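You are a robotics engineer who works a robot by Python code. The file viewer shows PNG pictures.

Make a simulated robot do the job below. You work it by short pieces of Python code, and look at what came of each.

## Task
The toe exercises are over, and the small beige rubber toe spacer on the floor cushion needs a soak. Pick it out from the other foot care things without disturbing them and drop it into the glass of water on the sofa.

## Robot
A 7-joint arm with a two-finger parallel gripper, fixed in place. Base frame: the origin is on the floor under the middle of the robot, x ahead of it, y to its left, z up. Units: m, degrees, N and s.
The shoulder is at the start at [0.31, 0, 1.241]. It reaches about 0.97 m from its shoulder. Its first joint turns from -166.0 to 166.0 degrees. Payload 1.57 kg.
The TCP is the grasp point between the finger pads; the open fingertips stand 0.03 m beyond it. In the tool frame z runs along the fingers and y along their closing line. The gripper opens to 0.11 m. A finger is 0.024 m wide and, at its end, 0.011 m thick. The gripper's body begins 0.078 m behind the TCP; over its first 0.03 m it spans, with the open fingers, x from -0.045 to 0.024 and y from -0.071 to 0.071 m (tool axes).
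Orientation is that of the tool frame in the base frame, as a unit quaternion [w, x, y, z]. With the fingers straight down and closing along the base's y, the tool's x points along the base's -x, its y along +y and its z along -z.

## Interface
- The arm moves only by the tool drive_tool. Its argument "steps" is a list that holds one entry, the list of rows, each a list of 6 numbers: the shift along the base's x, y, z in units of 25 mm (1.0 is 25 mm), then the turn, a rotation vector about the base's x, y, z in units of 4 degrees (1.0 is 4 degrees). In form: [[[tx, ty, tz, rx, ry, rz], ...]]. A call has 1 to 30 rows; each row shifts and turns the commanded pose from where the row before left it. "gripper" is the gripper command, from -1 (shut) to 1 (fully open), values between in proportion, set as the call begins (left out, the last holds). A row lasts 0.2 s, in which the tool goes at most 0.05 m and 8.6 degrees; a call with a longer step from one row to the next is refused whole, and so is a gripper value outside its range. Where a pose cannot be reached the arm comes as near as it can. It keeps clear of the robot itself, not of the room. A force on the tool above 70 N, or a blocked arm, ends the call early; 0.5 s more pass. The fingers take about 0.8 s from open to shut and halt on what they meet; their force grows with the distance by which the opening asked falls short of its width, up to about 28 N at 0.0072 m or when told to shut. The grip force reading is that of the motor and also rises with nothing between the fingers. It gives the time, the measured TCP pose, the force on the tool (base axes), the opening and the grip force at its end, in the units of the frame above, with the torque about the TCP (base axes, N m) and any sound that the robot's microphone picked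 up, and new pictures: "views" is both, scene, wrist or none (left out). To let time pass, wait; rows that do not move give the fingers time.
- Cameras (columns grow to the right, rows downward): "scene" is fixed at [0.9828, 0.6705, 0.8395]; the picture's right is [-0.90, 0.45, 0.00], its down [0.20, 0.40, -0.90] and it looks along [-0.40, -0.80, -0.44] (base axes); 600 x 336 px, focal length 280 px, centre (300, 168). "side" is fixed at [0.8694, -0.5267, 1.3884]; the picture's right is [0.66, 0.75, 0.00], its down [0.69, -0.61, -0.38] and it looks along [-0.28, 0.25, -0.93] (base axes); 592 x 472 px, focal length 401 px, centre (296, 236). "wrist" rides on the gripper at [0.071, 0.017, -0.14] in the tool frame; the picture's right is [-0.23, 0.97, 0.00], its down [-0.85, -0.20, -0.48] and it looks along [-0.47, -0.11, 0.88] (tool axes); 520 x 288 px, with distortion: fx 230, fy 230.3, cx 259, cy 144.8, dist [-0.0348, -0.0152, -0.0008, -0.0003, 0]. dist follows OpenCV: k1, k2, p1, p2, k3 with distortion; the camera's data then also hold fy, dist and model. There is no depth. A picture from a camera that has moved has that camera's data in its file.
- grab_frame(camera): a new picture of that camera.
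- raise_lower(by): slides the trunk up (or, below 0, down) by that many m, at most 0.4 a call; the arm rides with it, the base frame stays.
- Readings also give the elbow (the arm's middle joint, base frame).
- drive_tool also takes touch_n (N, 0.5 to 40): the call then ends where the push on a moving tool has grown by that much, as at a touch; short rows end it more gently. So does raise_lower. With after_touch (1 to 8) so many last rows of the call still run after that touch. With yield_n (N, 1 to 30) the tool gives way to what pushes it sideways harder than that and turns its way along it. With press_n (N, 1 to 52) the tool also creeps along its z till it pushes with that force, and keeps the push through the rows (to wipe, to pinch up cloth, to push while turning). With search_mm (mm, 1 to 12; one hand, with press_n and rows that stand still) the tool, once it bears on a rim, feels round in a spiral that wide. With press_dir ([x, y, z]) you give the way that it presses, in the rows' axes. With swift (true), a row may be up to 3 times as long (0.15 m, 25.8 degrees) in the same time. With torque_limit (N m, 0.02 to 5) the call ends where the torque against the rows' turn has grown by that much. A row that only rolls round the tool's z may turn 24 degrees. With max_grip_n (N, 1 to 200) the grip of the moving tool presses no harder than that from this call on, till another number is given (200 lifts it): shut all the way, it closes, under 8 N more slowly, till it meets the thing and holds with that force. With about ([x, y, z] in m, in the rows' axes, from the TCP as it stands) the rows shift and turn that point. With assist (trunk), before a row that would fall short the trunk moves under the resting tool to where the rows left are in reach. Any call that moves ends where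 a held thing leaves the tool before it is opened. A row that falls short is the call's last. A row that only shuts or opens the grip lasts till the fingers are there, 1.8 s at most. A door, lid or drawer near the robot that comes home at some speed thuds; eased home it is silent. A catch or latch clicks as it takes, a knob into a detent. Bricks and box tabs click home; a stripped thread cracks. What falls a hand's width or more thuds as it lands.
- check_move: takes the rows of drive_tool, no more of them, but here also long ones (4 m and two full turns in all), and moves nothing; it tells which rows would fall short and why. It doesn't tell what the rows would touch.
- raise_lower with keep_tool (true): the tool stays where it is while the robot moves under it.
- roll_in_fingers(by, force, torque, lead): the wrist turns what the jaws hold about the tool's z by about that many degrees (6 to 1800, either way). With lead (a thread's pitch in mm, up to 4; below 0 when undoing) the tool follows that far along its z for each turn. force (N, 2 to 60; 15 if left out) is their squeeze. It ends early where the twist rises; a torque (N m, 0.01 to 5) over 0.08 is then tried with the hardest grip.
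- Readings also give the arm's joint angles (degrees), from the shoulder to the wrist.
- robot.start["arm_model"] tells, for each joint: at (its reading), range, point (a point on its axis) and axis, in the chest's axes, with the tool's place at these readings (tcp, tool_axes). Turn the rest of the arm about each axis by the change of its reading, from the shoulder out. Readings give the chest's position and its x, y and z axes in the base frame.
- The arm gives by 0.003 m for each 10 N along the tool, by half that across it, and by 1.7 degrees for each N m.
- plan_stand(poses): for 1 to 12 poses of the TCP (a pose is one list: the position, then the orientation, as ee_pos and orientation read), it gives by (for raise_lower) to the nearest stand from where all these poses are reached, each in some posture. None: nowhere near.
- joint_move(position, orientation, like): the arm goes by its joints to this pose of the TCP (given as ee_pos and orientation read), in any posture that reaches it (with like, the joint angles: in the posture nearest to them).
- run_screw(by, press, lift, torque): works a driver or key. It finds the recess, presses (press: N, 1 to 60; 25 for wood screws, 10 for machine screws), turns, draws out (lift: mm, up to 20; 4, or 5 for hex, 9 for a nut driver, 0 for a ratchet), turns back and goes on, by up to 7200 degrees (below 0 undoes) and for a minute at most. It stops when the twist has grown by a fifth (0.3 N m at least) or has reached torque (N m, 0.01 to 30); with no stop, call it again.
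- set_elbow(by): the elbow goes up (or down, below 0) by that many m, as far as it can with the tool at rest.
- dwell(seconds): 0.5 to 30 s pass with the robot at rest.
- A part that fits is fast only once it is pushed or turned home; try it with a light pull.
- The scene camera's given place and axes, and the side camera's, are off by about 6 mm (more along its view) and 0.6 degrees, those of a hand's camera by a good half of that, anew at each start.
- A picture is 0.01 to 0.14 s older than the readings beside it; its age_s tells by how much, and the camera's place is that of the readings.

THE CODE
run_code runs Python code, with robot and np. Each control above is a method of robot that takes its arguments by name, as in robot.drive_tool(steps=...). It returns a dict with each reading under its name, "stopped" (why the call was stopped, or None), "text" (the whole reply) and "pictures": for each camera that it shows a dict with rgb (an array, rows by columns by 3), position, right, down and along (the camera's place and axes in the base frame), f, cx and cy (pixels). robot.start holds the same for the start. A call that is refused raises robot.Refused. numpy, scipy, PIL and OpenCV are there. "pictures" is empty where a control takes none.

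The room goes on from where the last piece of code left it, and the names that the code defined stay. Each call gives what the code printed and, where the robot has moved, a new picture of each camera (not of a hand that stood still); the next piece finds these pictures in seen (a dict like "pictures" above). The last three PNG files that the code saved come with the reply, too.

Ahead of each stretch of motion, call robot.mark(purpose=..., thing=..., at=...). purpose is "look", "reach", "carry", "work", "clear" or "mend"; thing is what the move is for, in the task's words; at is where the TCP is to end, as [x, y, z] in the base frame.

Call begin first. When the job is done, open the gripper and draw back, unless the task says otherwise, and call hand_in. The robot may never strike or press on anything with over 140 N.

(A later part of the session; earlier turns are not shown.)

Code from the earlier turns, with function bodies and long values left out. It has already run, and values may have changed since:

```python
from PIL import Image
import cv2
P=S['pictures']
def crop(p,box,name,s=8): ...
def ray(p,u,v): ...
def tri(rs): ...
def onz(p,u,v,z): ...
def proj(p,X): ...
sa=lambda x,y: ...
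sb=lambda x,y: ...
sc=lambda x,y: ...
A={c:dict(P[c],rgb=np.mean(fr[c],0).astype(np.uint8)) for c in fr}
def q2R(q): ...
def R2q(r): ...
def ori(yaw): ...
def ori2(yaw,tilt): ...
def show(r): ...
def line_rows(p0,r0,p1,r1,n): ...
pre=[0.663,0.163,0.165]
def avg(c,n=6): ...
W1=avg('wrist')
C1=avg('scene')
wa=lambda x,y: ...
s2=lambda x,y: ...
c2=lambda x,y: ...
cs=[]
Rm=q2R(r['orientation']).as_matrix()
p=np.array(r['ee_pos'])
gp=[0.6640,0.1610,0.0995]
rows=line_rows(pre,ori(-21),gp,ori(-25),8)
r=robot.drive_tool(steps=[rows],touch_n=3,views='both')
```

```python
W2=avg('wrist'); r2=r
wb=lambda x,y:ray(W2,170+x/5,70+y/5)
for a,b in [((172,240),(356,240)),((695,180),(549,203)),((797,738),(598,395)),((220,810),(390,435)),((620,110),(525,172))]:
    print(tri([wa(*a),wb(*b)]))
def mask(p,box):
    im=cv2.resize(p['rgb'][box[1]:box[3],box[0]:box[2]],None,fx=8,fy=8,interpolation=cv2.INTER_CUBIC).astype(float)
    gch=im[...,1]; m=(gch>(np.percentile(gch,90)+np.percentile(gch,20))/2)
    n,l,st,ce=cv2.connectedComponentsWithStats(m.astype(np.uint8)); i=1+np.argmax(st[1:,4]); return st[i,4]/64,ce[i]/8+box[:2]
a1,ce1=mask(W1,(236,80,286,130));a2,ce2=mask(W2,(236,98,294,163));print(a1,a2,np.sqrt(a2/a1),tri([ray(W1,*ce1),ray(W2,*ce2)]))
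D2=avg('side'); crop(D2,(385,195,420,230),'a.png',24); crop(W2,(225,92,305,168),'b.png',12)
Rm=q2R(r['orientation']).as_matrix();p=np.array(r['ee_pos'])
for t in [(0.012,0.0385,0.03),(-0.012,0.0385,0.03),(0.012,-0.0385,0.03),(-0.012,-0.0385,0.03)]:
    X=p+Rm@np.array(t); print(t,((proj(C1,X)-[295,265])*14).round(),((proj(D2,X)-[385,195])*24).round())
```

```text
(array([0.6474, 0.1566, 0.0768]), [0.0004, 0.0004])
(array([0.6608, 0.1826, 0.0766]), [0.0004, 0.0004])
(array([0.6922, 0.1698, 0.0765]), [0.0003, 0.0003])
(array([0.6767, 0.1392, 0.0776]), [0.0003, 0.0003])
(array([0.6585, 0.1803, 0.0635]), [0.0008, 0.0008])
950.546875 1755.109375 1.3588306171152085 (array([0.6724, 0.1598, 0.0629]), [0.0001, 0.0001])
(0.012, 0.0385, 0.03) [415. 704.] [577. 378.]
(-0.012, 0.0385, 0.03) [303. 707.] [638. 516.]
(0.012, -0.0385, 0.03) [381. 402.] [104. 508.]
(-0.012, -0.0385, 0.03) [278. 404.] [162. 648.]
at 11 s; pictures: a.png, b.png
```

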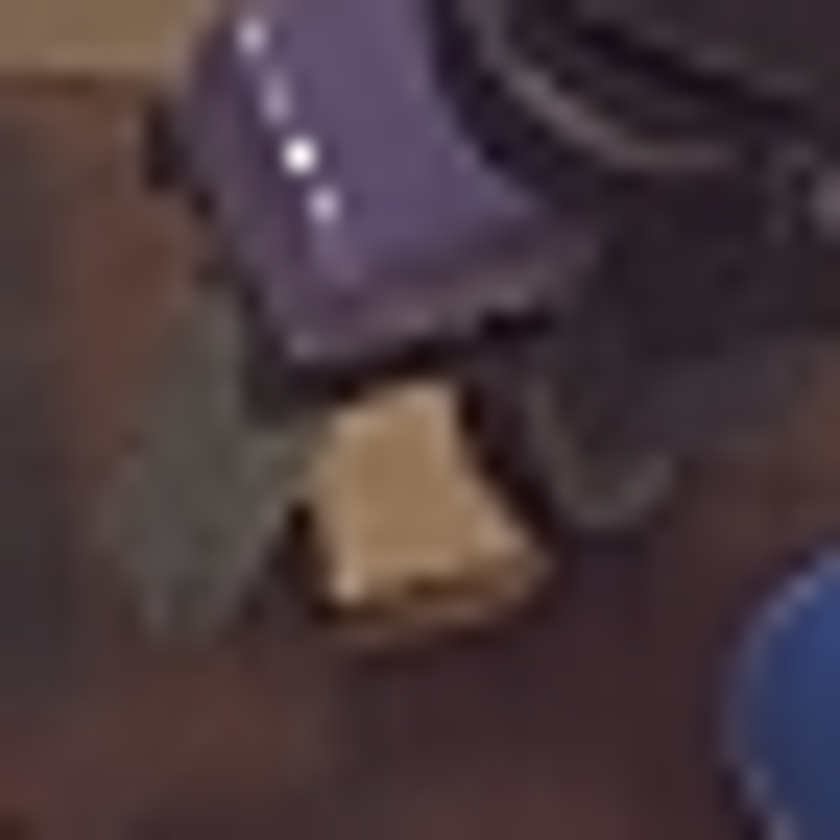

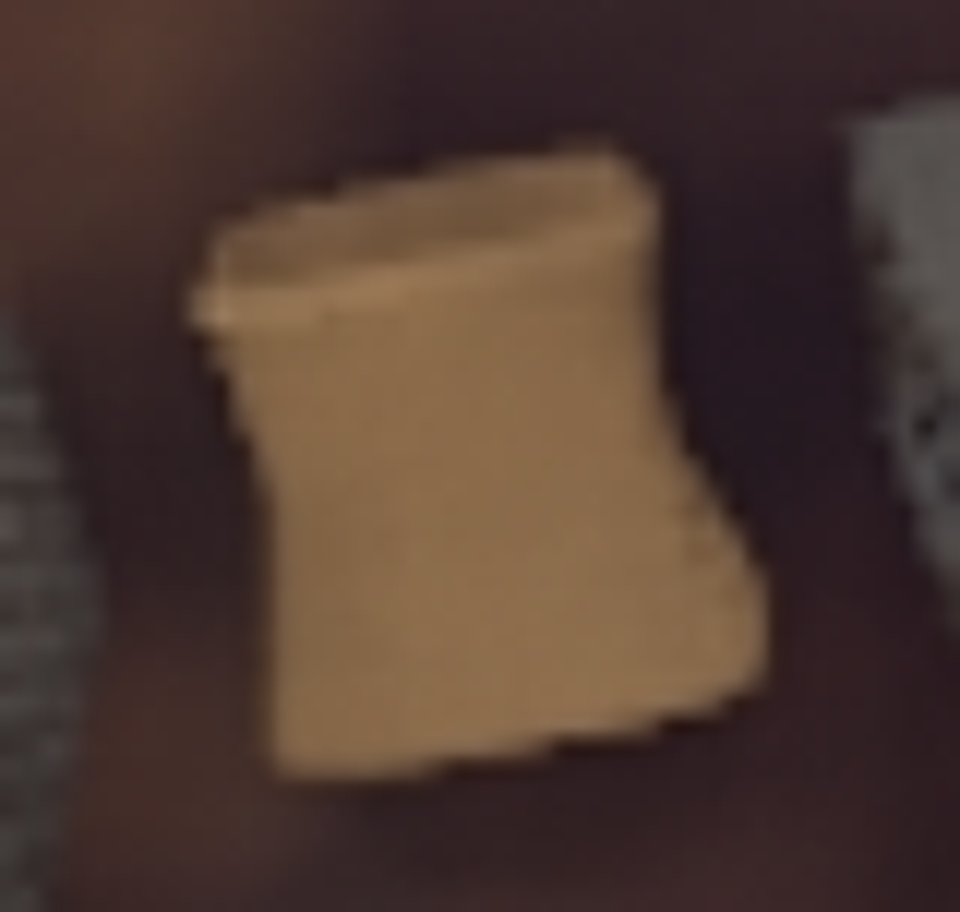

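```python
gp=[0.6640,0.1610,0.0947]
robot.mark(purpose='reach',thing='toe spacer',at=gp)
d=(np.array(gp)-np.array(r['ee_pos']))/0.025
r=robot.drive_tool(steps=[[list(map(float,d/2))+[0,0,0]]*2],touch_n=2.5); show(r)
r=robot.drive_tool(steps=[[[0]*6]],gripper=-1,max_grip_n=12,views='both'); show(r)
crop(r['pictures']['wrist'],(170,70,370,200),'a.png',5)
```

```text
clock: 12.2
ee_pos: [0.6656, 0.1607, 0.0955]
orientation: [-0.002, 0.217, 0.976, 0.0]
ft_force: [-0.8, 0.3, 1.2]
wrist_torque: [-0.02, 0.06, -0.05]
width: 0.0551
grasp_force: 0.0
joint angles: [-41.0, 6.1, 19.5, 67.8, -2.1, -73.7, 47.3]
elbow: [0.3793, 0.0397, 0.4653]
joints allow a turn about the tool's z of: [120.0, -220.0]
trunk travel left (down, up): [-0.016, 0.594]
chest position: [0.31, 0.0002, 0.8465]
chest axes: [[1.0, 0.0, -0.0007], [0.0, 1.0, 0.0001], [0.0007, -0.0001, 1.0]]
clock: 14.5
ee_pos: [0.6655, 0.1612, 0.0955]
orientation: [-0.002, 0.218, 0.976, -0.002]
ft_force: [-0.3, -0.9, 0.2]
mean force: [-0.09, -0.28, 0.8]
wrist_torque: [-0.05, -0.02, -0.04]
width: 0.0283
grasp_force: 10.2
joint angles: [-41.1, 6.2, 19.4, 67.7, -2.3, -73.7, 47.6]
elbow: [0.3749, 0.0414, 0.4643]
joints allow a turn about the tool's z of: [120.0, -220.0]
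trunk travel left (down, up): [-0.016, 0.594]
chest position: [0.31, 0.0002, 0.8465]
chest axes: [[1.0, 0.0, -0.0008], [0.0, 1.0, 0.0001], [0.0008, -0.0001, 1.0]]
at 15 s; pictures: scene, wrist, side, a.png
```

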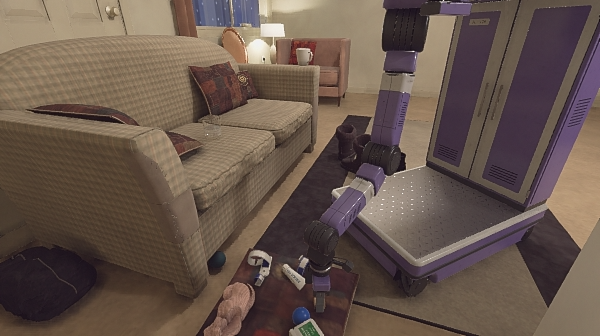

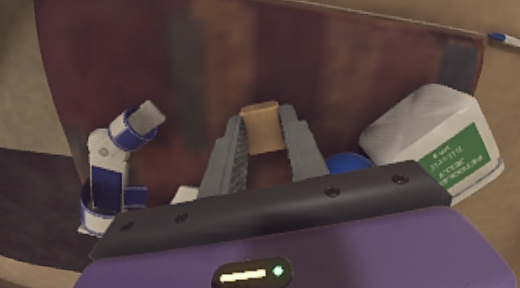

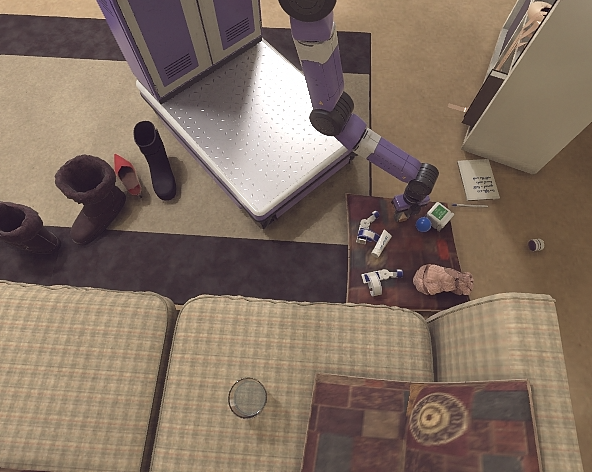

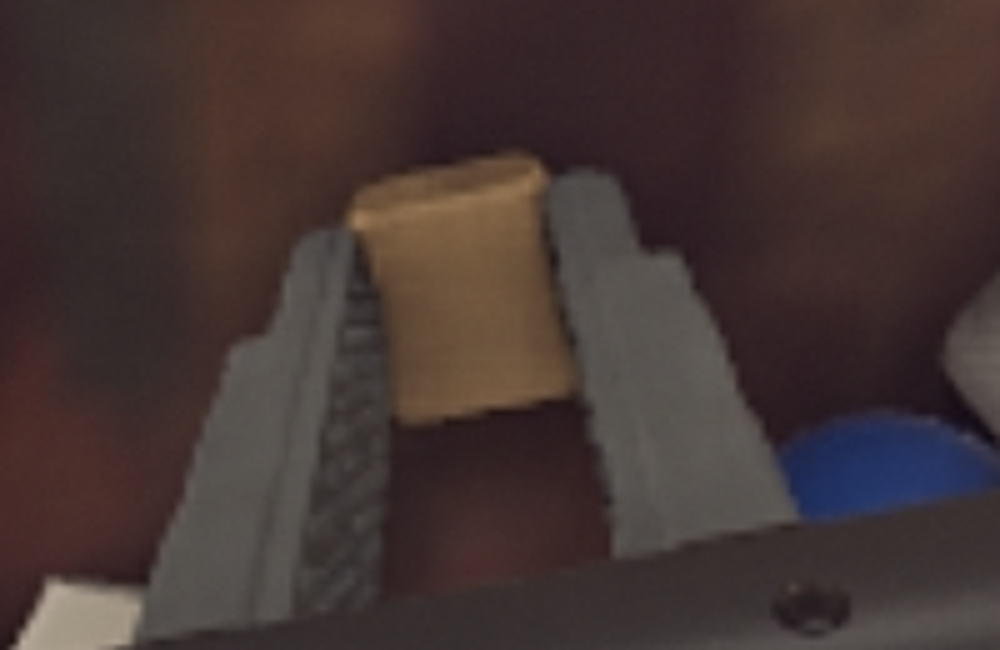

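```python
from math import comb
def bez_rows(ctrl,orf,n,r0):
    ctrl=np.array(ctrl);k=len(ctrl)-1
    u=np.linspace(0,1,1000);B=sum(comb(k,i)*((1-u)**(k-i)*u**i)[:,None]*ctrl[i] for i in range(k+1))
    L=np.r_[0,np.cumsum(np.linalg.norm(np.diff(B,axis=0),axis=1))]
    v=np.minimum(1,np.minimum((np.arange(n)+0.7)/3.5,(n-np.arange(n)-0.3)/3.5)); s=np.r_[0,np.cumsum(v)]/v.sum()
    pts=np.stack([np.interp(s*L[-1],L,B[:,j]) for j in range(3)],1)
    rs=[r0]+[orf(x) for x in s[1:]]
    rows=[list(map(float,np.r_[(pts[i+1]-pts[i])/0.025,(rs[i+1]*rs[i].inv()).as_rotvec(degrees=True)/4])) for i in range(n)]
    return rows,pts
sm=lambda x:(lambda t:3*t*t-2*t**3)(np.clip(x,0,1))
p0=np.array(r['ee_pos']); end=np.array([0.782,-0.574,0.562])
rows,pts=bez_rows([p0,p0+[0,0,0.30],[0.74,-0.15,0.56],end],lambda s:ori2(-25-25*sm((s-0.15)/0.85),32*sm((s-0.05)/0.7)),30,q2R(r['orientation']))
print(pts.round(3)); print(max(np.linalg.norm(x[:3]) for x in rows)*0.025)
show(robot.check_move(steps=[rows]))
```

```text
[[ 0.666  0.161  0.096]
 [ 0.666  0.161  0.103]
 [ 0.666  0.16   0.12 ]
 [ 0.666  0.158  0.148]
 [ 0.668  0.151  0.184]
 [ 0.67   0.142  0.219]
 [ 0.673  0.128  0.253]
 [ 0.677  0.112  0.285]
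 [ 0.681  0.092  0.315]
 [ 0.685  0.07   0.343]
 [ 0.69   0.046  0.369]
 [ 0.696  0.019  0.394]
 [ 0.701 -0.01   0.416]
 [ 0.707 -0.039  0.436]
 [ 0.712 -0.07   0.454]
 [ 0.718 -0.102  0.47 ]
 [ 0.723 -0.135  0.485]
 [ 0.729 -0.168  0.498]
 [ 0.734 -0.202  0.509]
 [ 0.74  -0.237  0.519]
 [ 0.745 -0.272  0.528]
 [ 0.75  -0.307  0.536]
 [ 0.755 -0.342  0.543]
 [ 0.759 -0.378  0.548]
 [ 0.764 -0.413  0.553]
 [ 0.768 -0.449  0.556]
 [ 0.773 -0.485  0.559]
 [ 0.777 -0.521  0.561]
 [ 0.779 -0.549  0.562]
 [ 0.781 -0.567  0.562]
 [ 0.782 -0.574  0.562]]
0.03631575445231427
every row is in reach
at 15 s; pictures: scene, wrist, side
```

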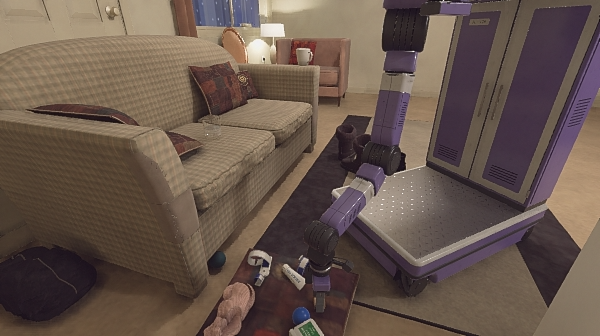

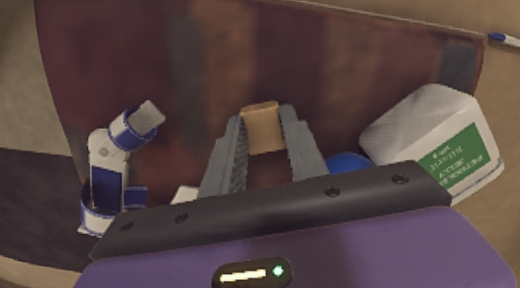

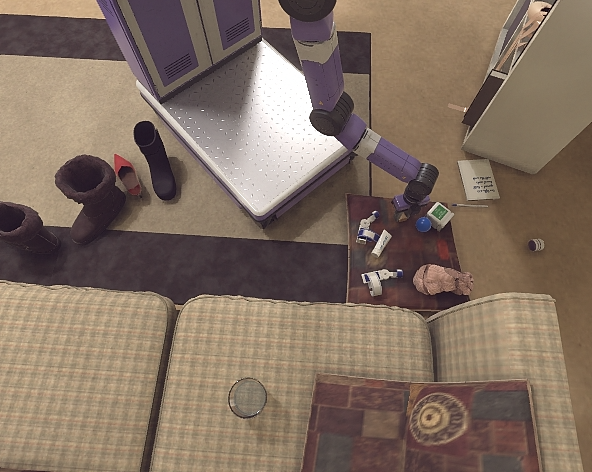

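```python
robot.mark(purpose='carry',thing='toe spacer',at=list(map(float,end)))
r=robot.drive_tool(steps=[rows],views='both'); show(r)
W3=avg('wrist');C3=avg('scene');D3=avg('side')
crop(W3,(170,20,370,190),'a.png',5); crop(C3,(180,85,260,150),'b.png',12); crop(D3,(190,340,290,440),'c.png',9)
```

```text
clock: 21.7
ee_pos: [0.7823, -0.5752, 0.5607]
orientation: [0.254, 0.403, 0.872, -0.115]
ft_force: [0.2, 0.2, -0.2]
wrist_torque: [-0.01, -0.02, 0.01]
width: 0.0281
grasp_force: 9.9
joint angles: [23.5, 58.6, 52.6, 75.2, -31.1, -83.0, -27.6]
elbow: [0.6096, -0.1599, 0.6626]
joints allow a turn about the tool's z of: [220.0, -220.0]
trunk travel left (down, up): [-0.016, 0.594]
chest position: [0.31, -0.0005, 0.8466]
chest axes: [[1.0, -0.0001, -0.0008], [0.0001, 1.0, 0.0009], [0.0008, -0.0009, 1.0]]
at 22 s; pictures: scene, wrist, side, a.png, b.png, c.png
```

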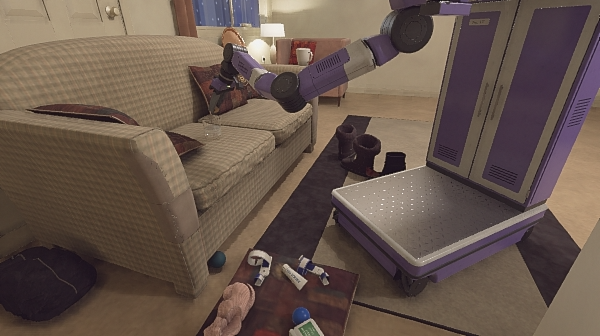

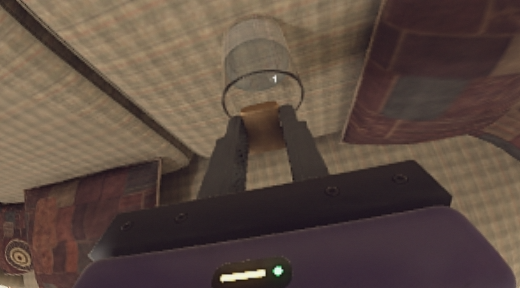

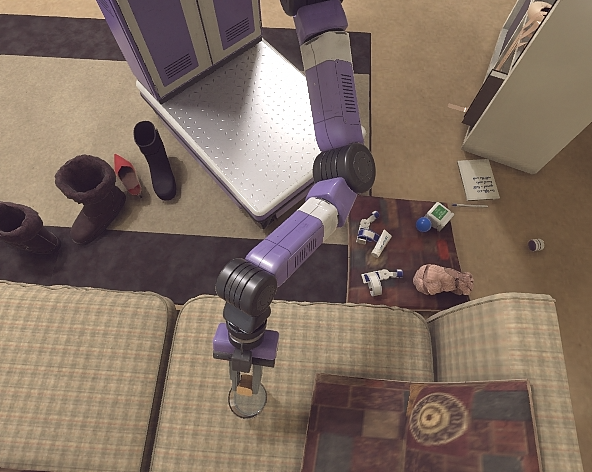

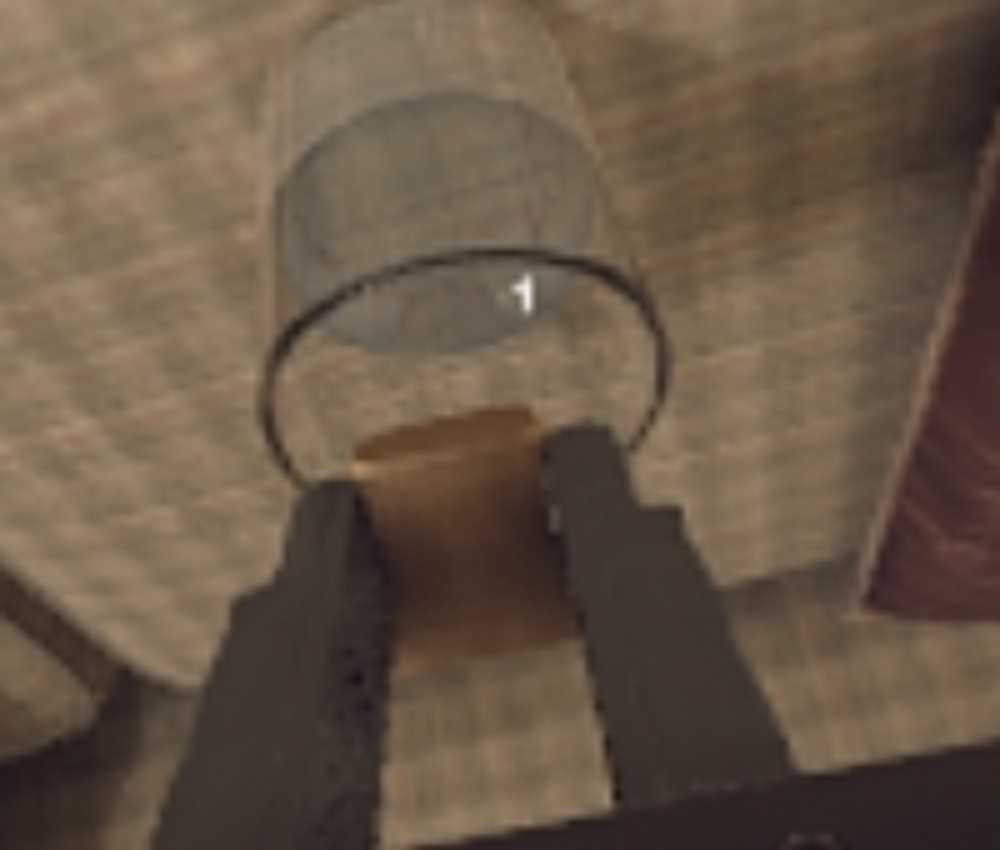

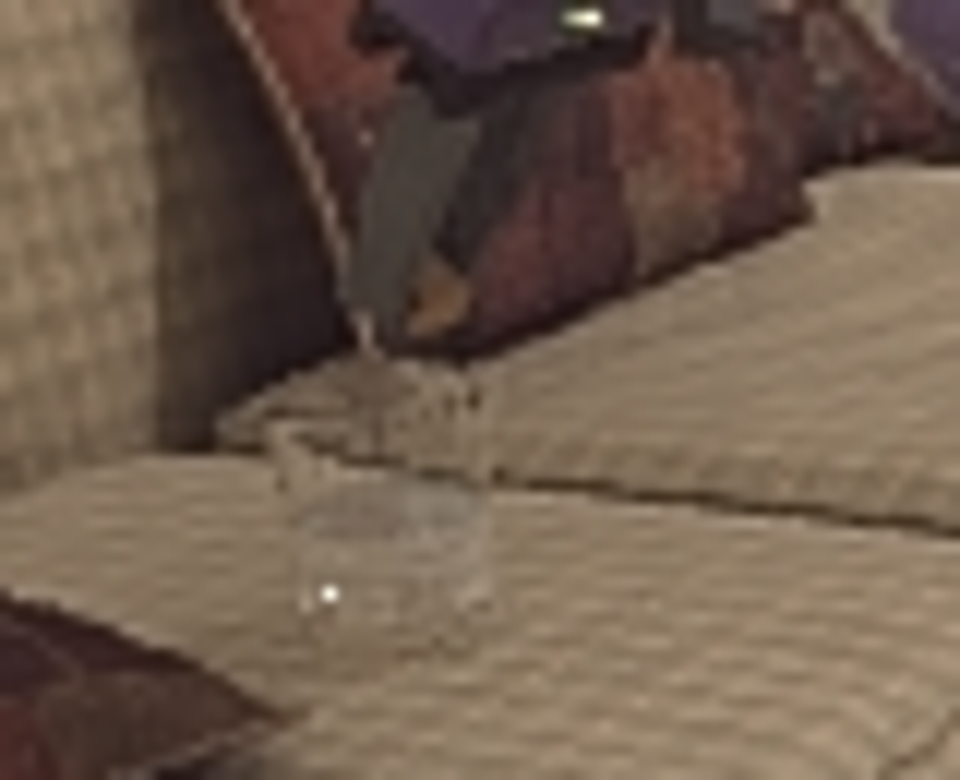

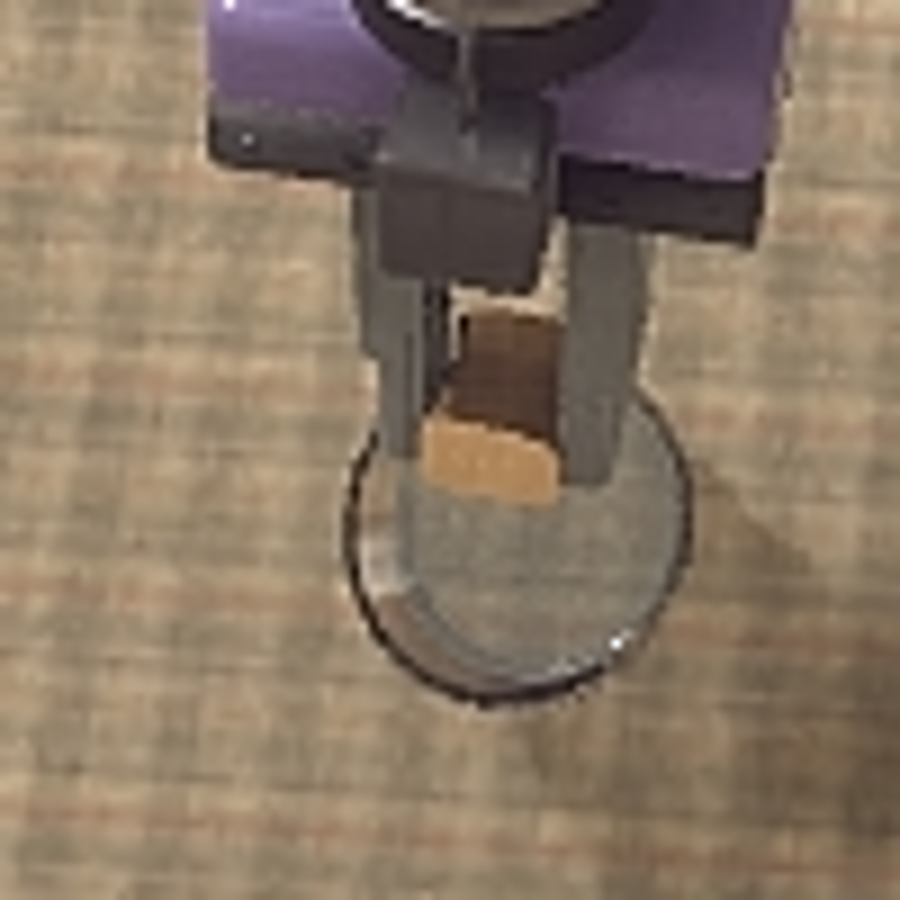

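```python
from scipy.optimize import least_squares
Rm=q2R(r['orientation']).as_matrix();p=np.array(r['ee_pos'])
sp=p+Rm@np.array([0,0,0.025]); print('spacer',sp)
for t in [(0,0,0.025),(-0.016,0,0.025),(-0.012,0.02,0.03),(-0.012,-0.02,0.03),(0.012,0.014,0.03),(0.012,-0.014,0.03)]:
    X=p+Rm@np.array(t); print(t,((proj(W3,X)-[170,20])*5).round(),((proj(C3,X)-[180,85])*12).round(),((proj(D3,X)-[190,340])*9).round())
wp=np.array([(300,482),(272,440),(266,400),(285,345),(340,298),(410,267),(490,254),(570,263),(630,295),(662,350),(660,400),(635,445)])/5+[170,20]
dp=np.array([(372,440),(349,530),(365,605),(420,675),(495,700),(580,678),(650,615),(688,520),(675,445),(645,395)])/9+[190,340]
def fit(ow,od):
    def f(x):
        a=[np.linalg.norm(onz(W3,u-ow[0],v-ow[1],x[2])[:2]-x[:2])-x[3] for u,v in wp]
        b=[np.linalg.norm(onz(D3,u-od[0],v-od[1],x[2])[:2]-x[:2])-x[3] for u,v in dp]
        return a+b
    s=least_squares(f,[0.8,-0.6,0.49,0.038]); return s.x.round(4),np.abs(s.fun).max().round(4)
print(fit((0,0),(0,0)))
od=np.array([492,470])/9+[190,340]-proj(D3,p+Rm@np.array([-0.012,0,0.03]))
ow=np.array([452,455])/5+[170,20]-proj(W3,p+Rm@np.array([0.012,0,0.03]))
print(ow,od,fit(ow,od))
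```

```text
spacer [ 0.79105248 -0.58532669  0.53958498]
(0, 0, 0.025) [450. 525.] [373. 263.] [519. 428.]
(-0.016, 0, 0.025) [472. 613.] [340. 236.] [503. 493.]
(-0.012, 0.02, 0.03) [585. 552.] [307. 266.] [597. 504.]
(-0.012, -0.02, 0.03) [349. 602.] [380. 242.] [417. 476.]
(0.012, 0.014, 0.03) [520. 423.] [369. 303.] [592. 403.]
(0.012, -0.014, 0.03) [345. 462.] [419. 285.] [469. 384.]
(array([ 0.805 , -0.5983,  0.5027,  0.0377]), np.float64(0.0037))
[4.0099263  2.47170566] [-1.6285635  -2.19256442] (array([ 0.8064, -0.6008,  0.4958,  0.0383]), np.float64(0.0014))
at 22 s; pictures: none, as the robot has not moved
```

```python
tgt=np.array([0.8055,-0.600,0.515])-Rm@np.array([0,0,0.025])
robot.mark(purpose='carry',thing='toe spacer',at=list(map(float,tgt)))
rr=q2R(r['orientation'])
rows=line_rows(p,rr,tgt,rr,5)
c=robot.check_move(steps=[rows]);show(c)
if 'would fall short' not in c['text']:
    r=robot.drive_tool(steps=[rows],touch_n=2.5,views='both'); show(r)
    crop(r['pictures']['wrist'],(170,20,370,190),'a.png',5); crop(r['pictures']['scene'],(180,85,260,150),'b.png',12); crop(avg('side',2),(190,340,290,440),'c.png',9)
print(tgt)
```

```text
every row is in reach
clock: 24.0
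ee_pos: [0.7955, -0.59, 0.5375]
orientation: [0.254, 0.403, 0.872, -0.115]
ft_force: [-0.5, 0.3, 0.0]
wrist_torque: [0.01, -0.01, 0.0]
width: 0.0281
grasp_force: 10.0
joint angles: [26.0, 59.2, 52.2, 67.6, -30.9, -77.7, -25.6]
elbow: [0.6028, -0.1771, 0.6671]
joints allow a turn about the tool's z of: [220.0, -210.0]
trunk travel left (down, up): [-0.016, 0.594]
chest position: [0.31, -0.0005, 0.8466]
chest axes: [[1.0, 0.0, -0.0009], [0.0, 1.0, 0.0009], [0.0009, -0.0009, 1.0]]
[ 0.79674752 -0.58987331  0.53611502]
at 24 s; pictures: scene, wrist, side, a.png, b.png, c.png
```

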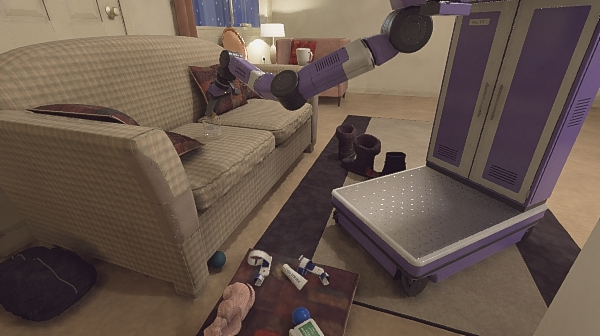

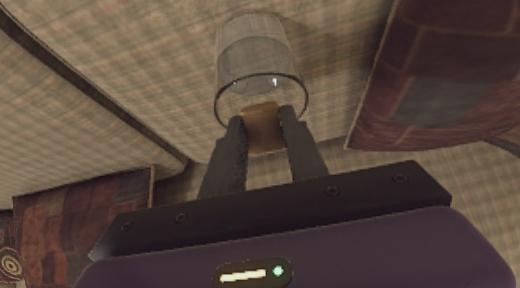

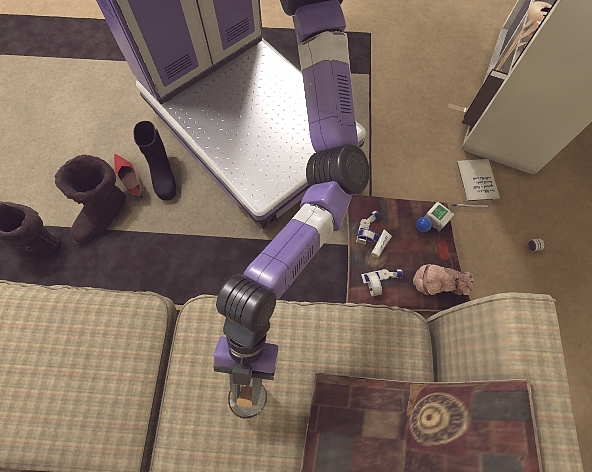

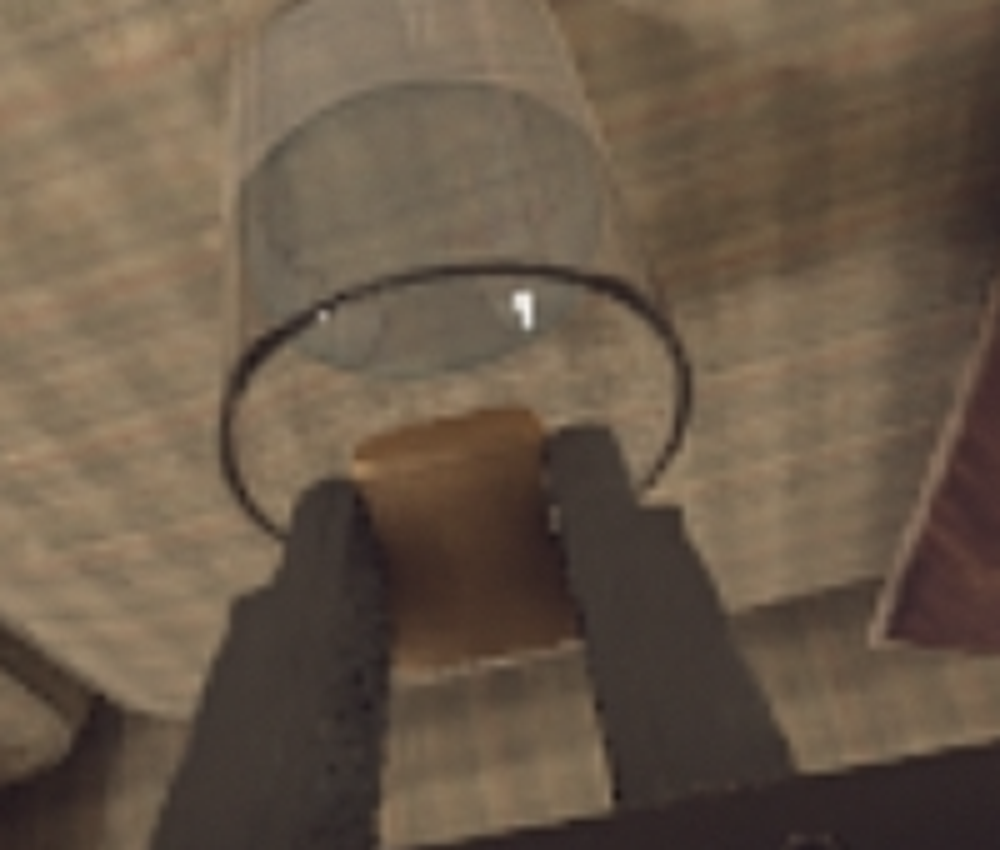

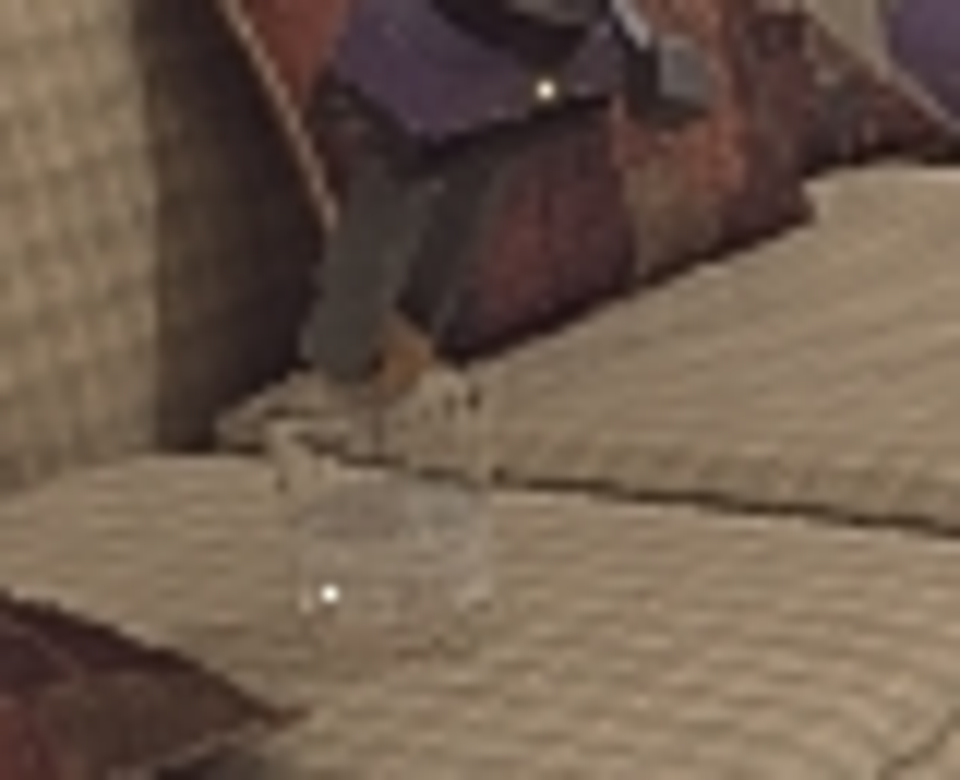

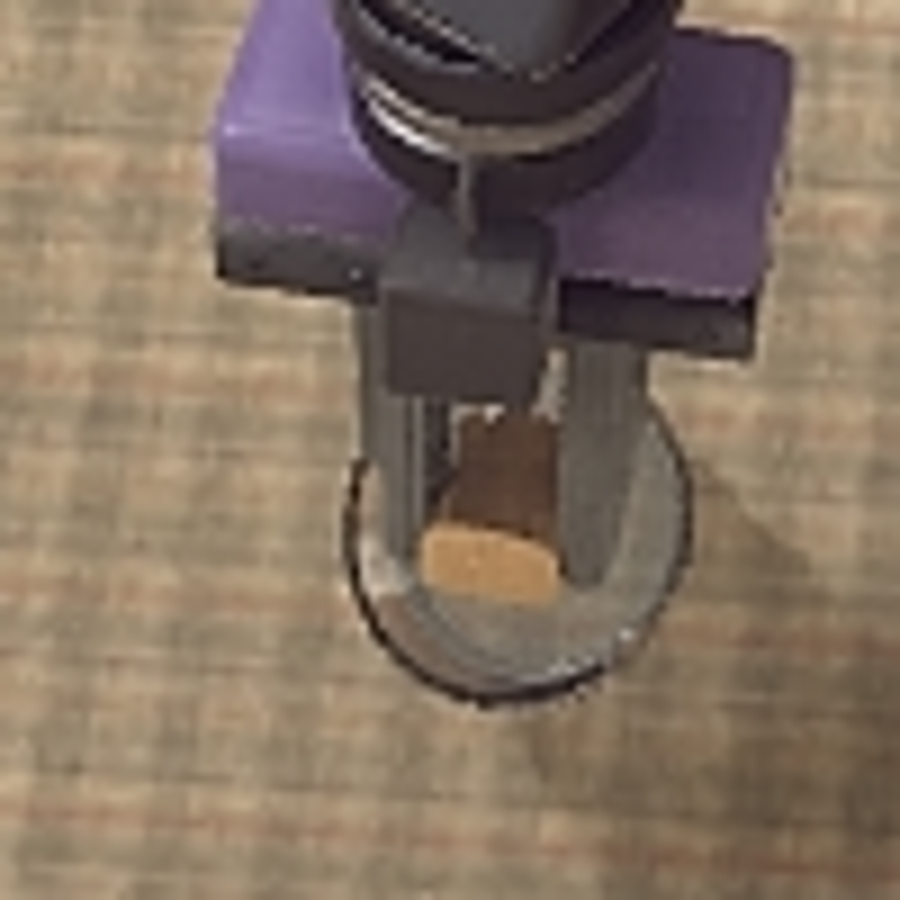

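```python
robot.mark(purpose='clear',thing='toe spacer',at=list(map(float,r['ee_pos'])))
r=robot.drive_tool(steps=[[[0]*6]*2],gripper=-0.18,views='both'); show(r)
crop(r['pictures']['wrist'],(170,0,370,170),'a.png',5); crop(r['pictures']['scene'],(180,85,260,150),'b.png',12)
```

```text
clock: 24.7
ee_pos: [0.7959, -0.5895, 0.5373]
orientation: [0.253, 0.403, 0.872, -0.115]
ft_force: [-0.1, 0.2, -0.4]
mean force: [0.19, 0.04, -0.09]
wrist_torque: [0.0, 0.02, 0.04]
width: 0.0453
grasp_force: 0.1
joint angles: [26.0, 59.2, 52.2, 67.5, -31.0, -77.7, -25.5]
elbow: [0.6028, -0.1771, 0.6671]
joints allow a turn about the tool's z of: [220.0, -210.0]
trunk travel left (down, up): [-0.016, 0.594]
chest position: [0.31, -0.0005, 0.8466]
chest axes: [[1.0, 0.0, -0.0009], [0.0, 1.0, 0.0009], [0.0009, -0.0009, 1.0]]
at 25 s; pictures: scene, wrist, side, a.png, b.png
```

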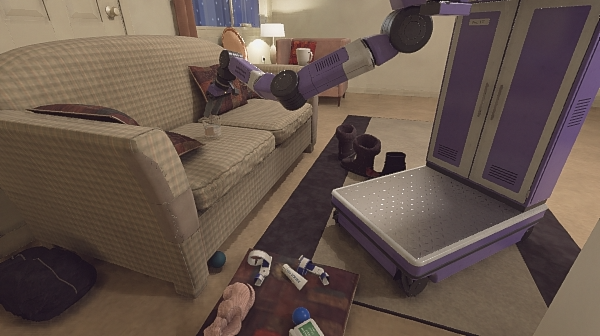

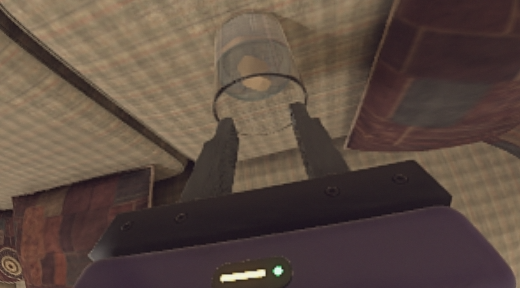

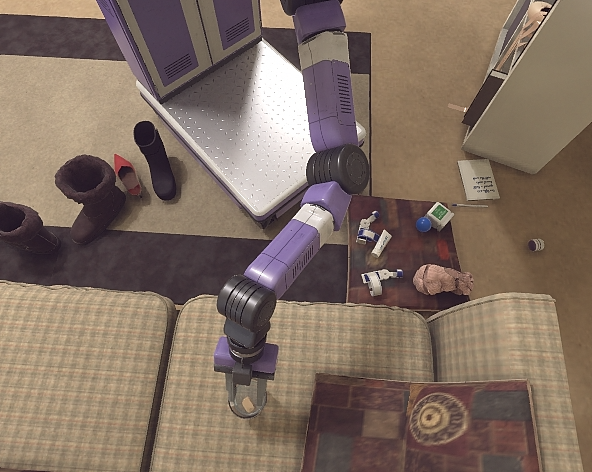

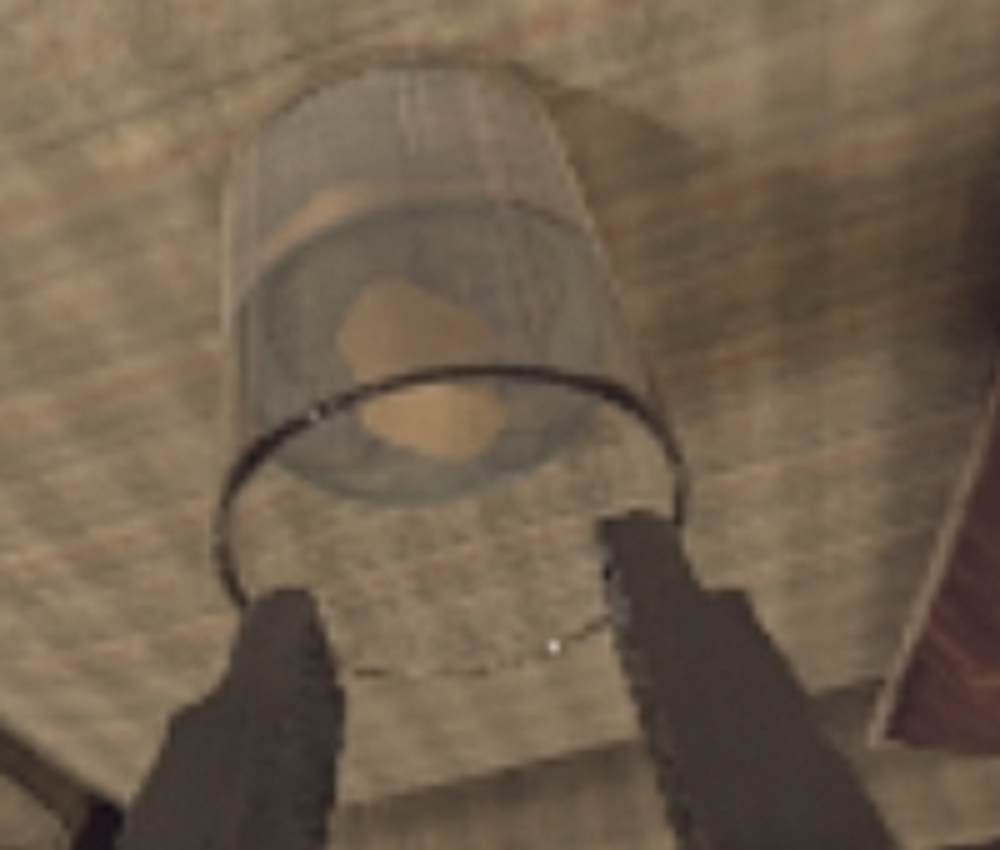

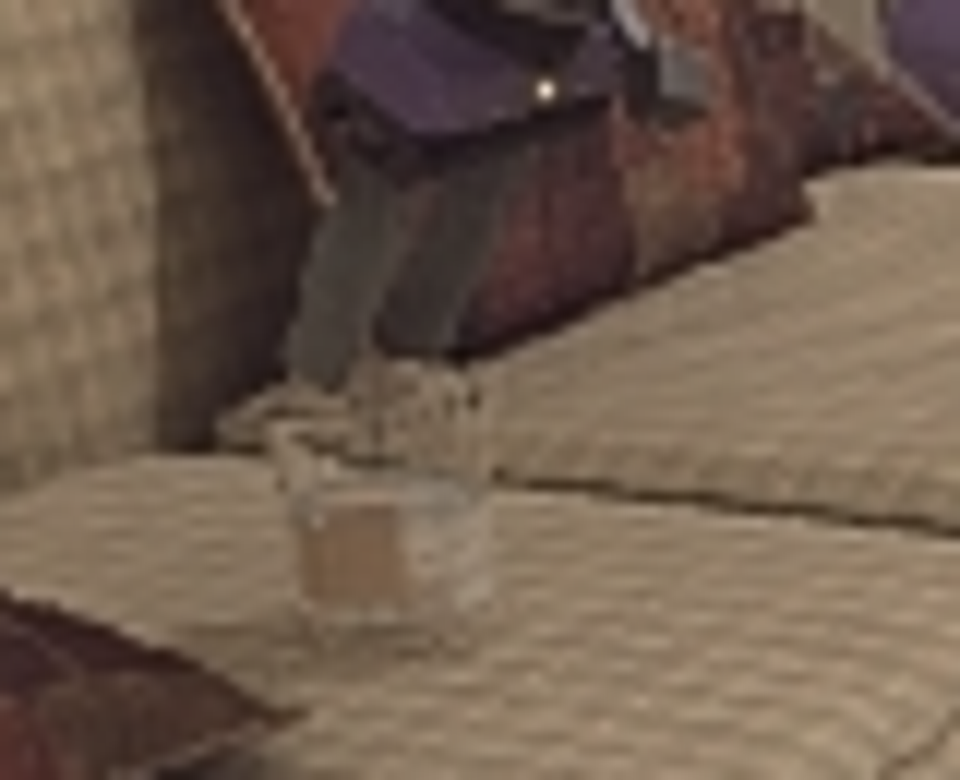

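```python
p=np.array(r['ee_pos']);rr=q2R(r['orientation'])
out=p+np.array([-0.085,0.10,0.11])
rows,pts=bez_rows([p,p+[-0.015,0.018,0.07],out],lambda s:rr,7,rr)
print(pts.round(3))
c=robot.check_move(steps=[rows]);show(c)
robot.mark(purpose='clear',thing='glass of water',at=list(map(float,out)))
if 'would fall short' not in c['text']:
    r=robot.drive_tool(steps=[rows],gripper=1,views='both'); show(r)
    D4=avg('side');C4=avg('scene');W4=avg('wrist')
    def pair(a,b,box,name,s):
        x=np.hstack([q['rgb'][box[1]:box[3],box[0]:box[2]] for q in (a,b)]); Image.fromarray(x).resize((x.shape[1]*s,x.shape[0]*s),Image.BICUBIC).save(name)
    pair(A['side'],D4,(340,180,490,310),'a.png',4); pair(A['side'],D4,(210,360,290,440),'b.png',7); pair(A['scene'],C4,(185,105,240,150),'c.png',10)
```

```text
[[ 0.796 -0.59   0.537]
 [ 0.794 -0.587  0.546]
 [ 0.787 -0.579  0.565]
 [ 0.773 -0.562  0.592]
 [ 0.75  -0.535  0.619]
 [ 0.73  -0.511  0.635]
 [ 0.716 -0.496  0.644]
 [ 0.711 -0.49   0.647]]
every row is in reach
clock: 26.7
ee_pos: [0.7108, -0.4901, 0.6471]
orientation: [0.253, 0.403, 0.872, -0.115]
ft_force: [0.0, 0.2, -0.8]
wrist_torque: [-0.03, 0.02, -0.02]
width: 0.1094
grasp_force: 0.0
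joint angles: [15.1, 56.1, 51.8, 104.6, -34.1, -104.8, -34.9]
elbow: [0.6225, -0.1147, 0.6477]
joints allow a turn about the tool's z of: [240.0, -230.0]
trunk travel left (down, up): [-0.016, 0.594]
chest position: [0.31, -0.0003, 0.8469]
chest axes: [[1.0, 0.0001, -0.0008], [-0.0001, 1.0, 0.0008], [0.0008, -0.0008, 1.0]]
at 27 s; pictures: scene, wrist, side, a.png, b.png, c.png
```

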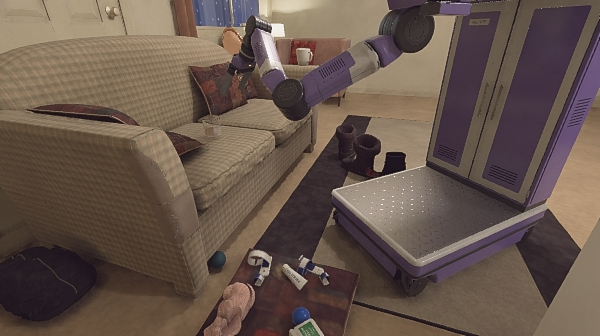

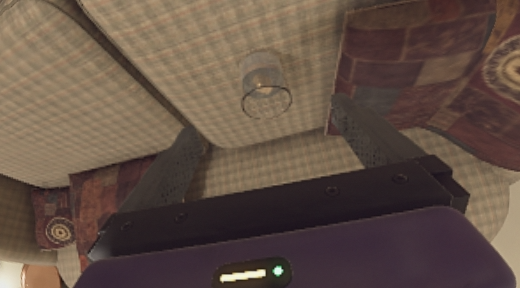

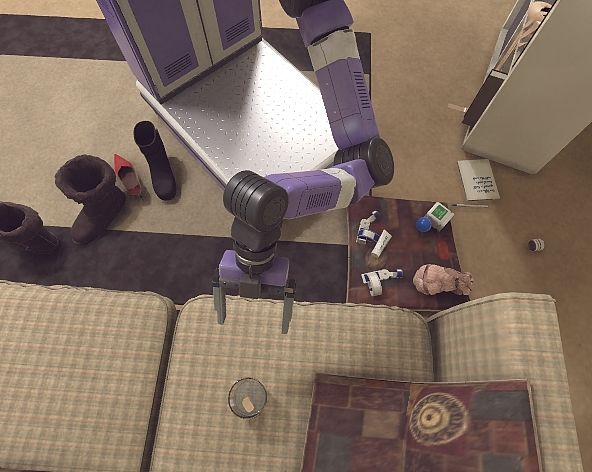

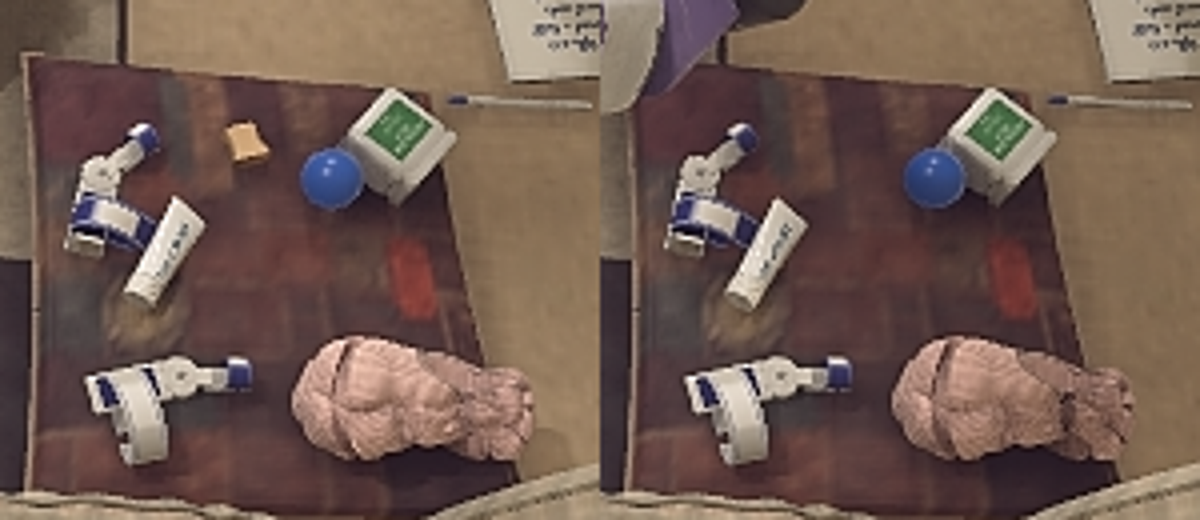

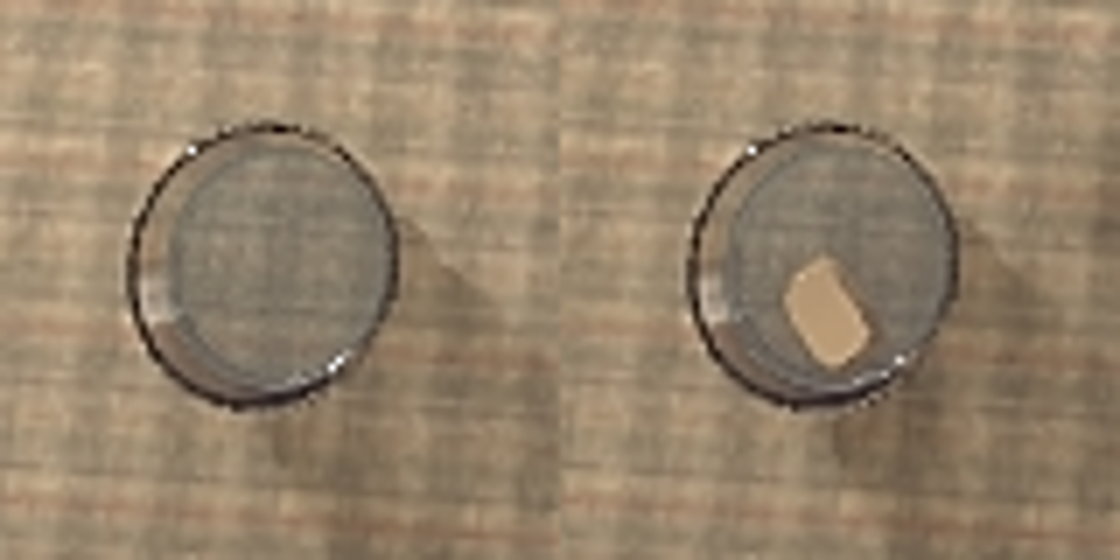

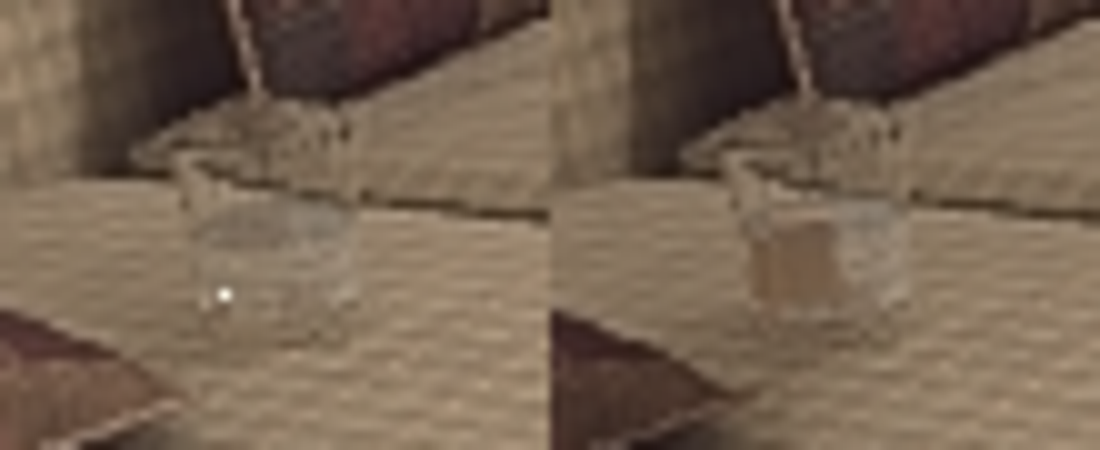

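Request:
hand_in()

```text
Handed in.
```

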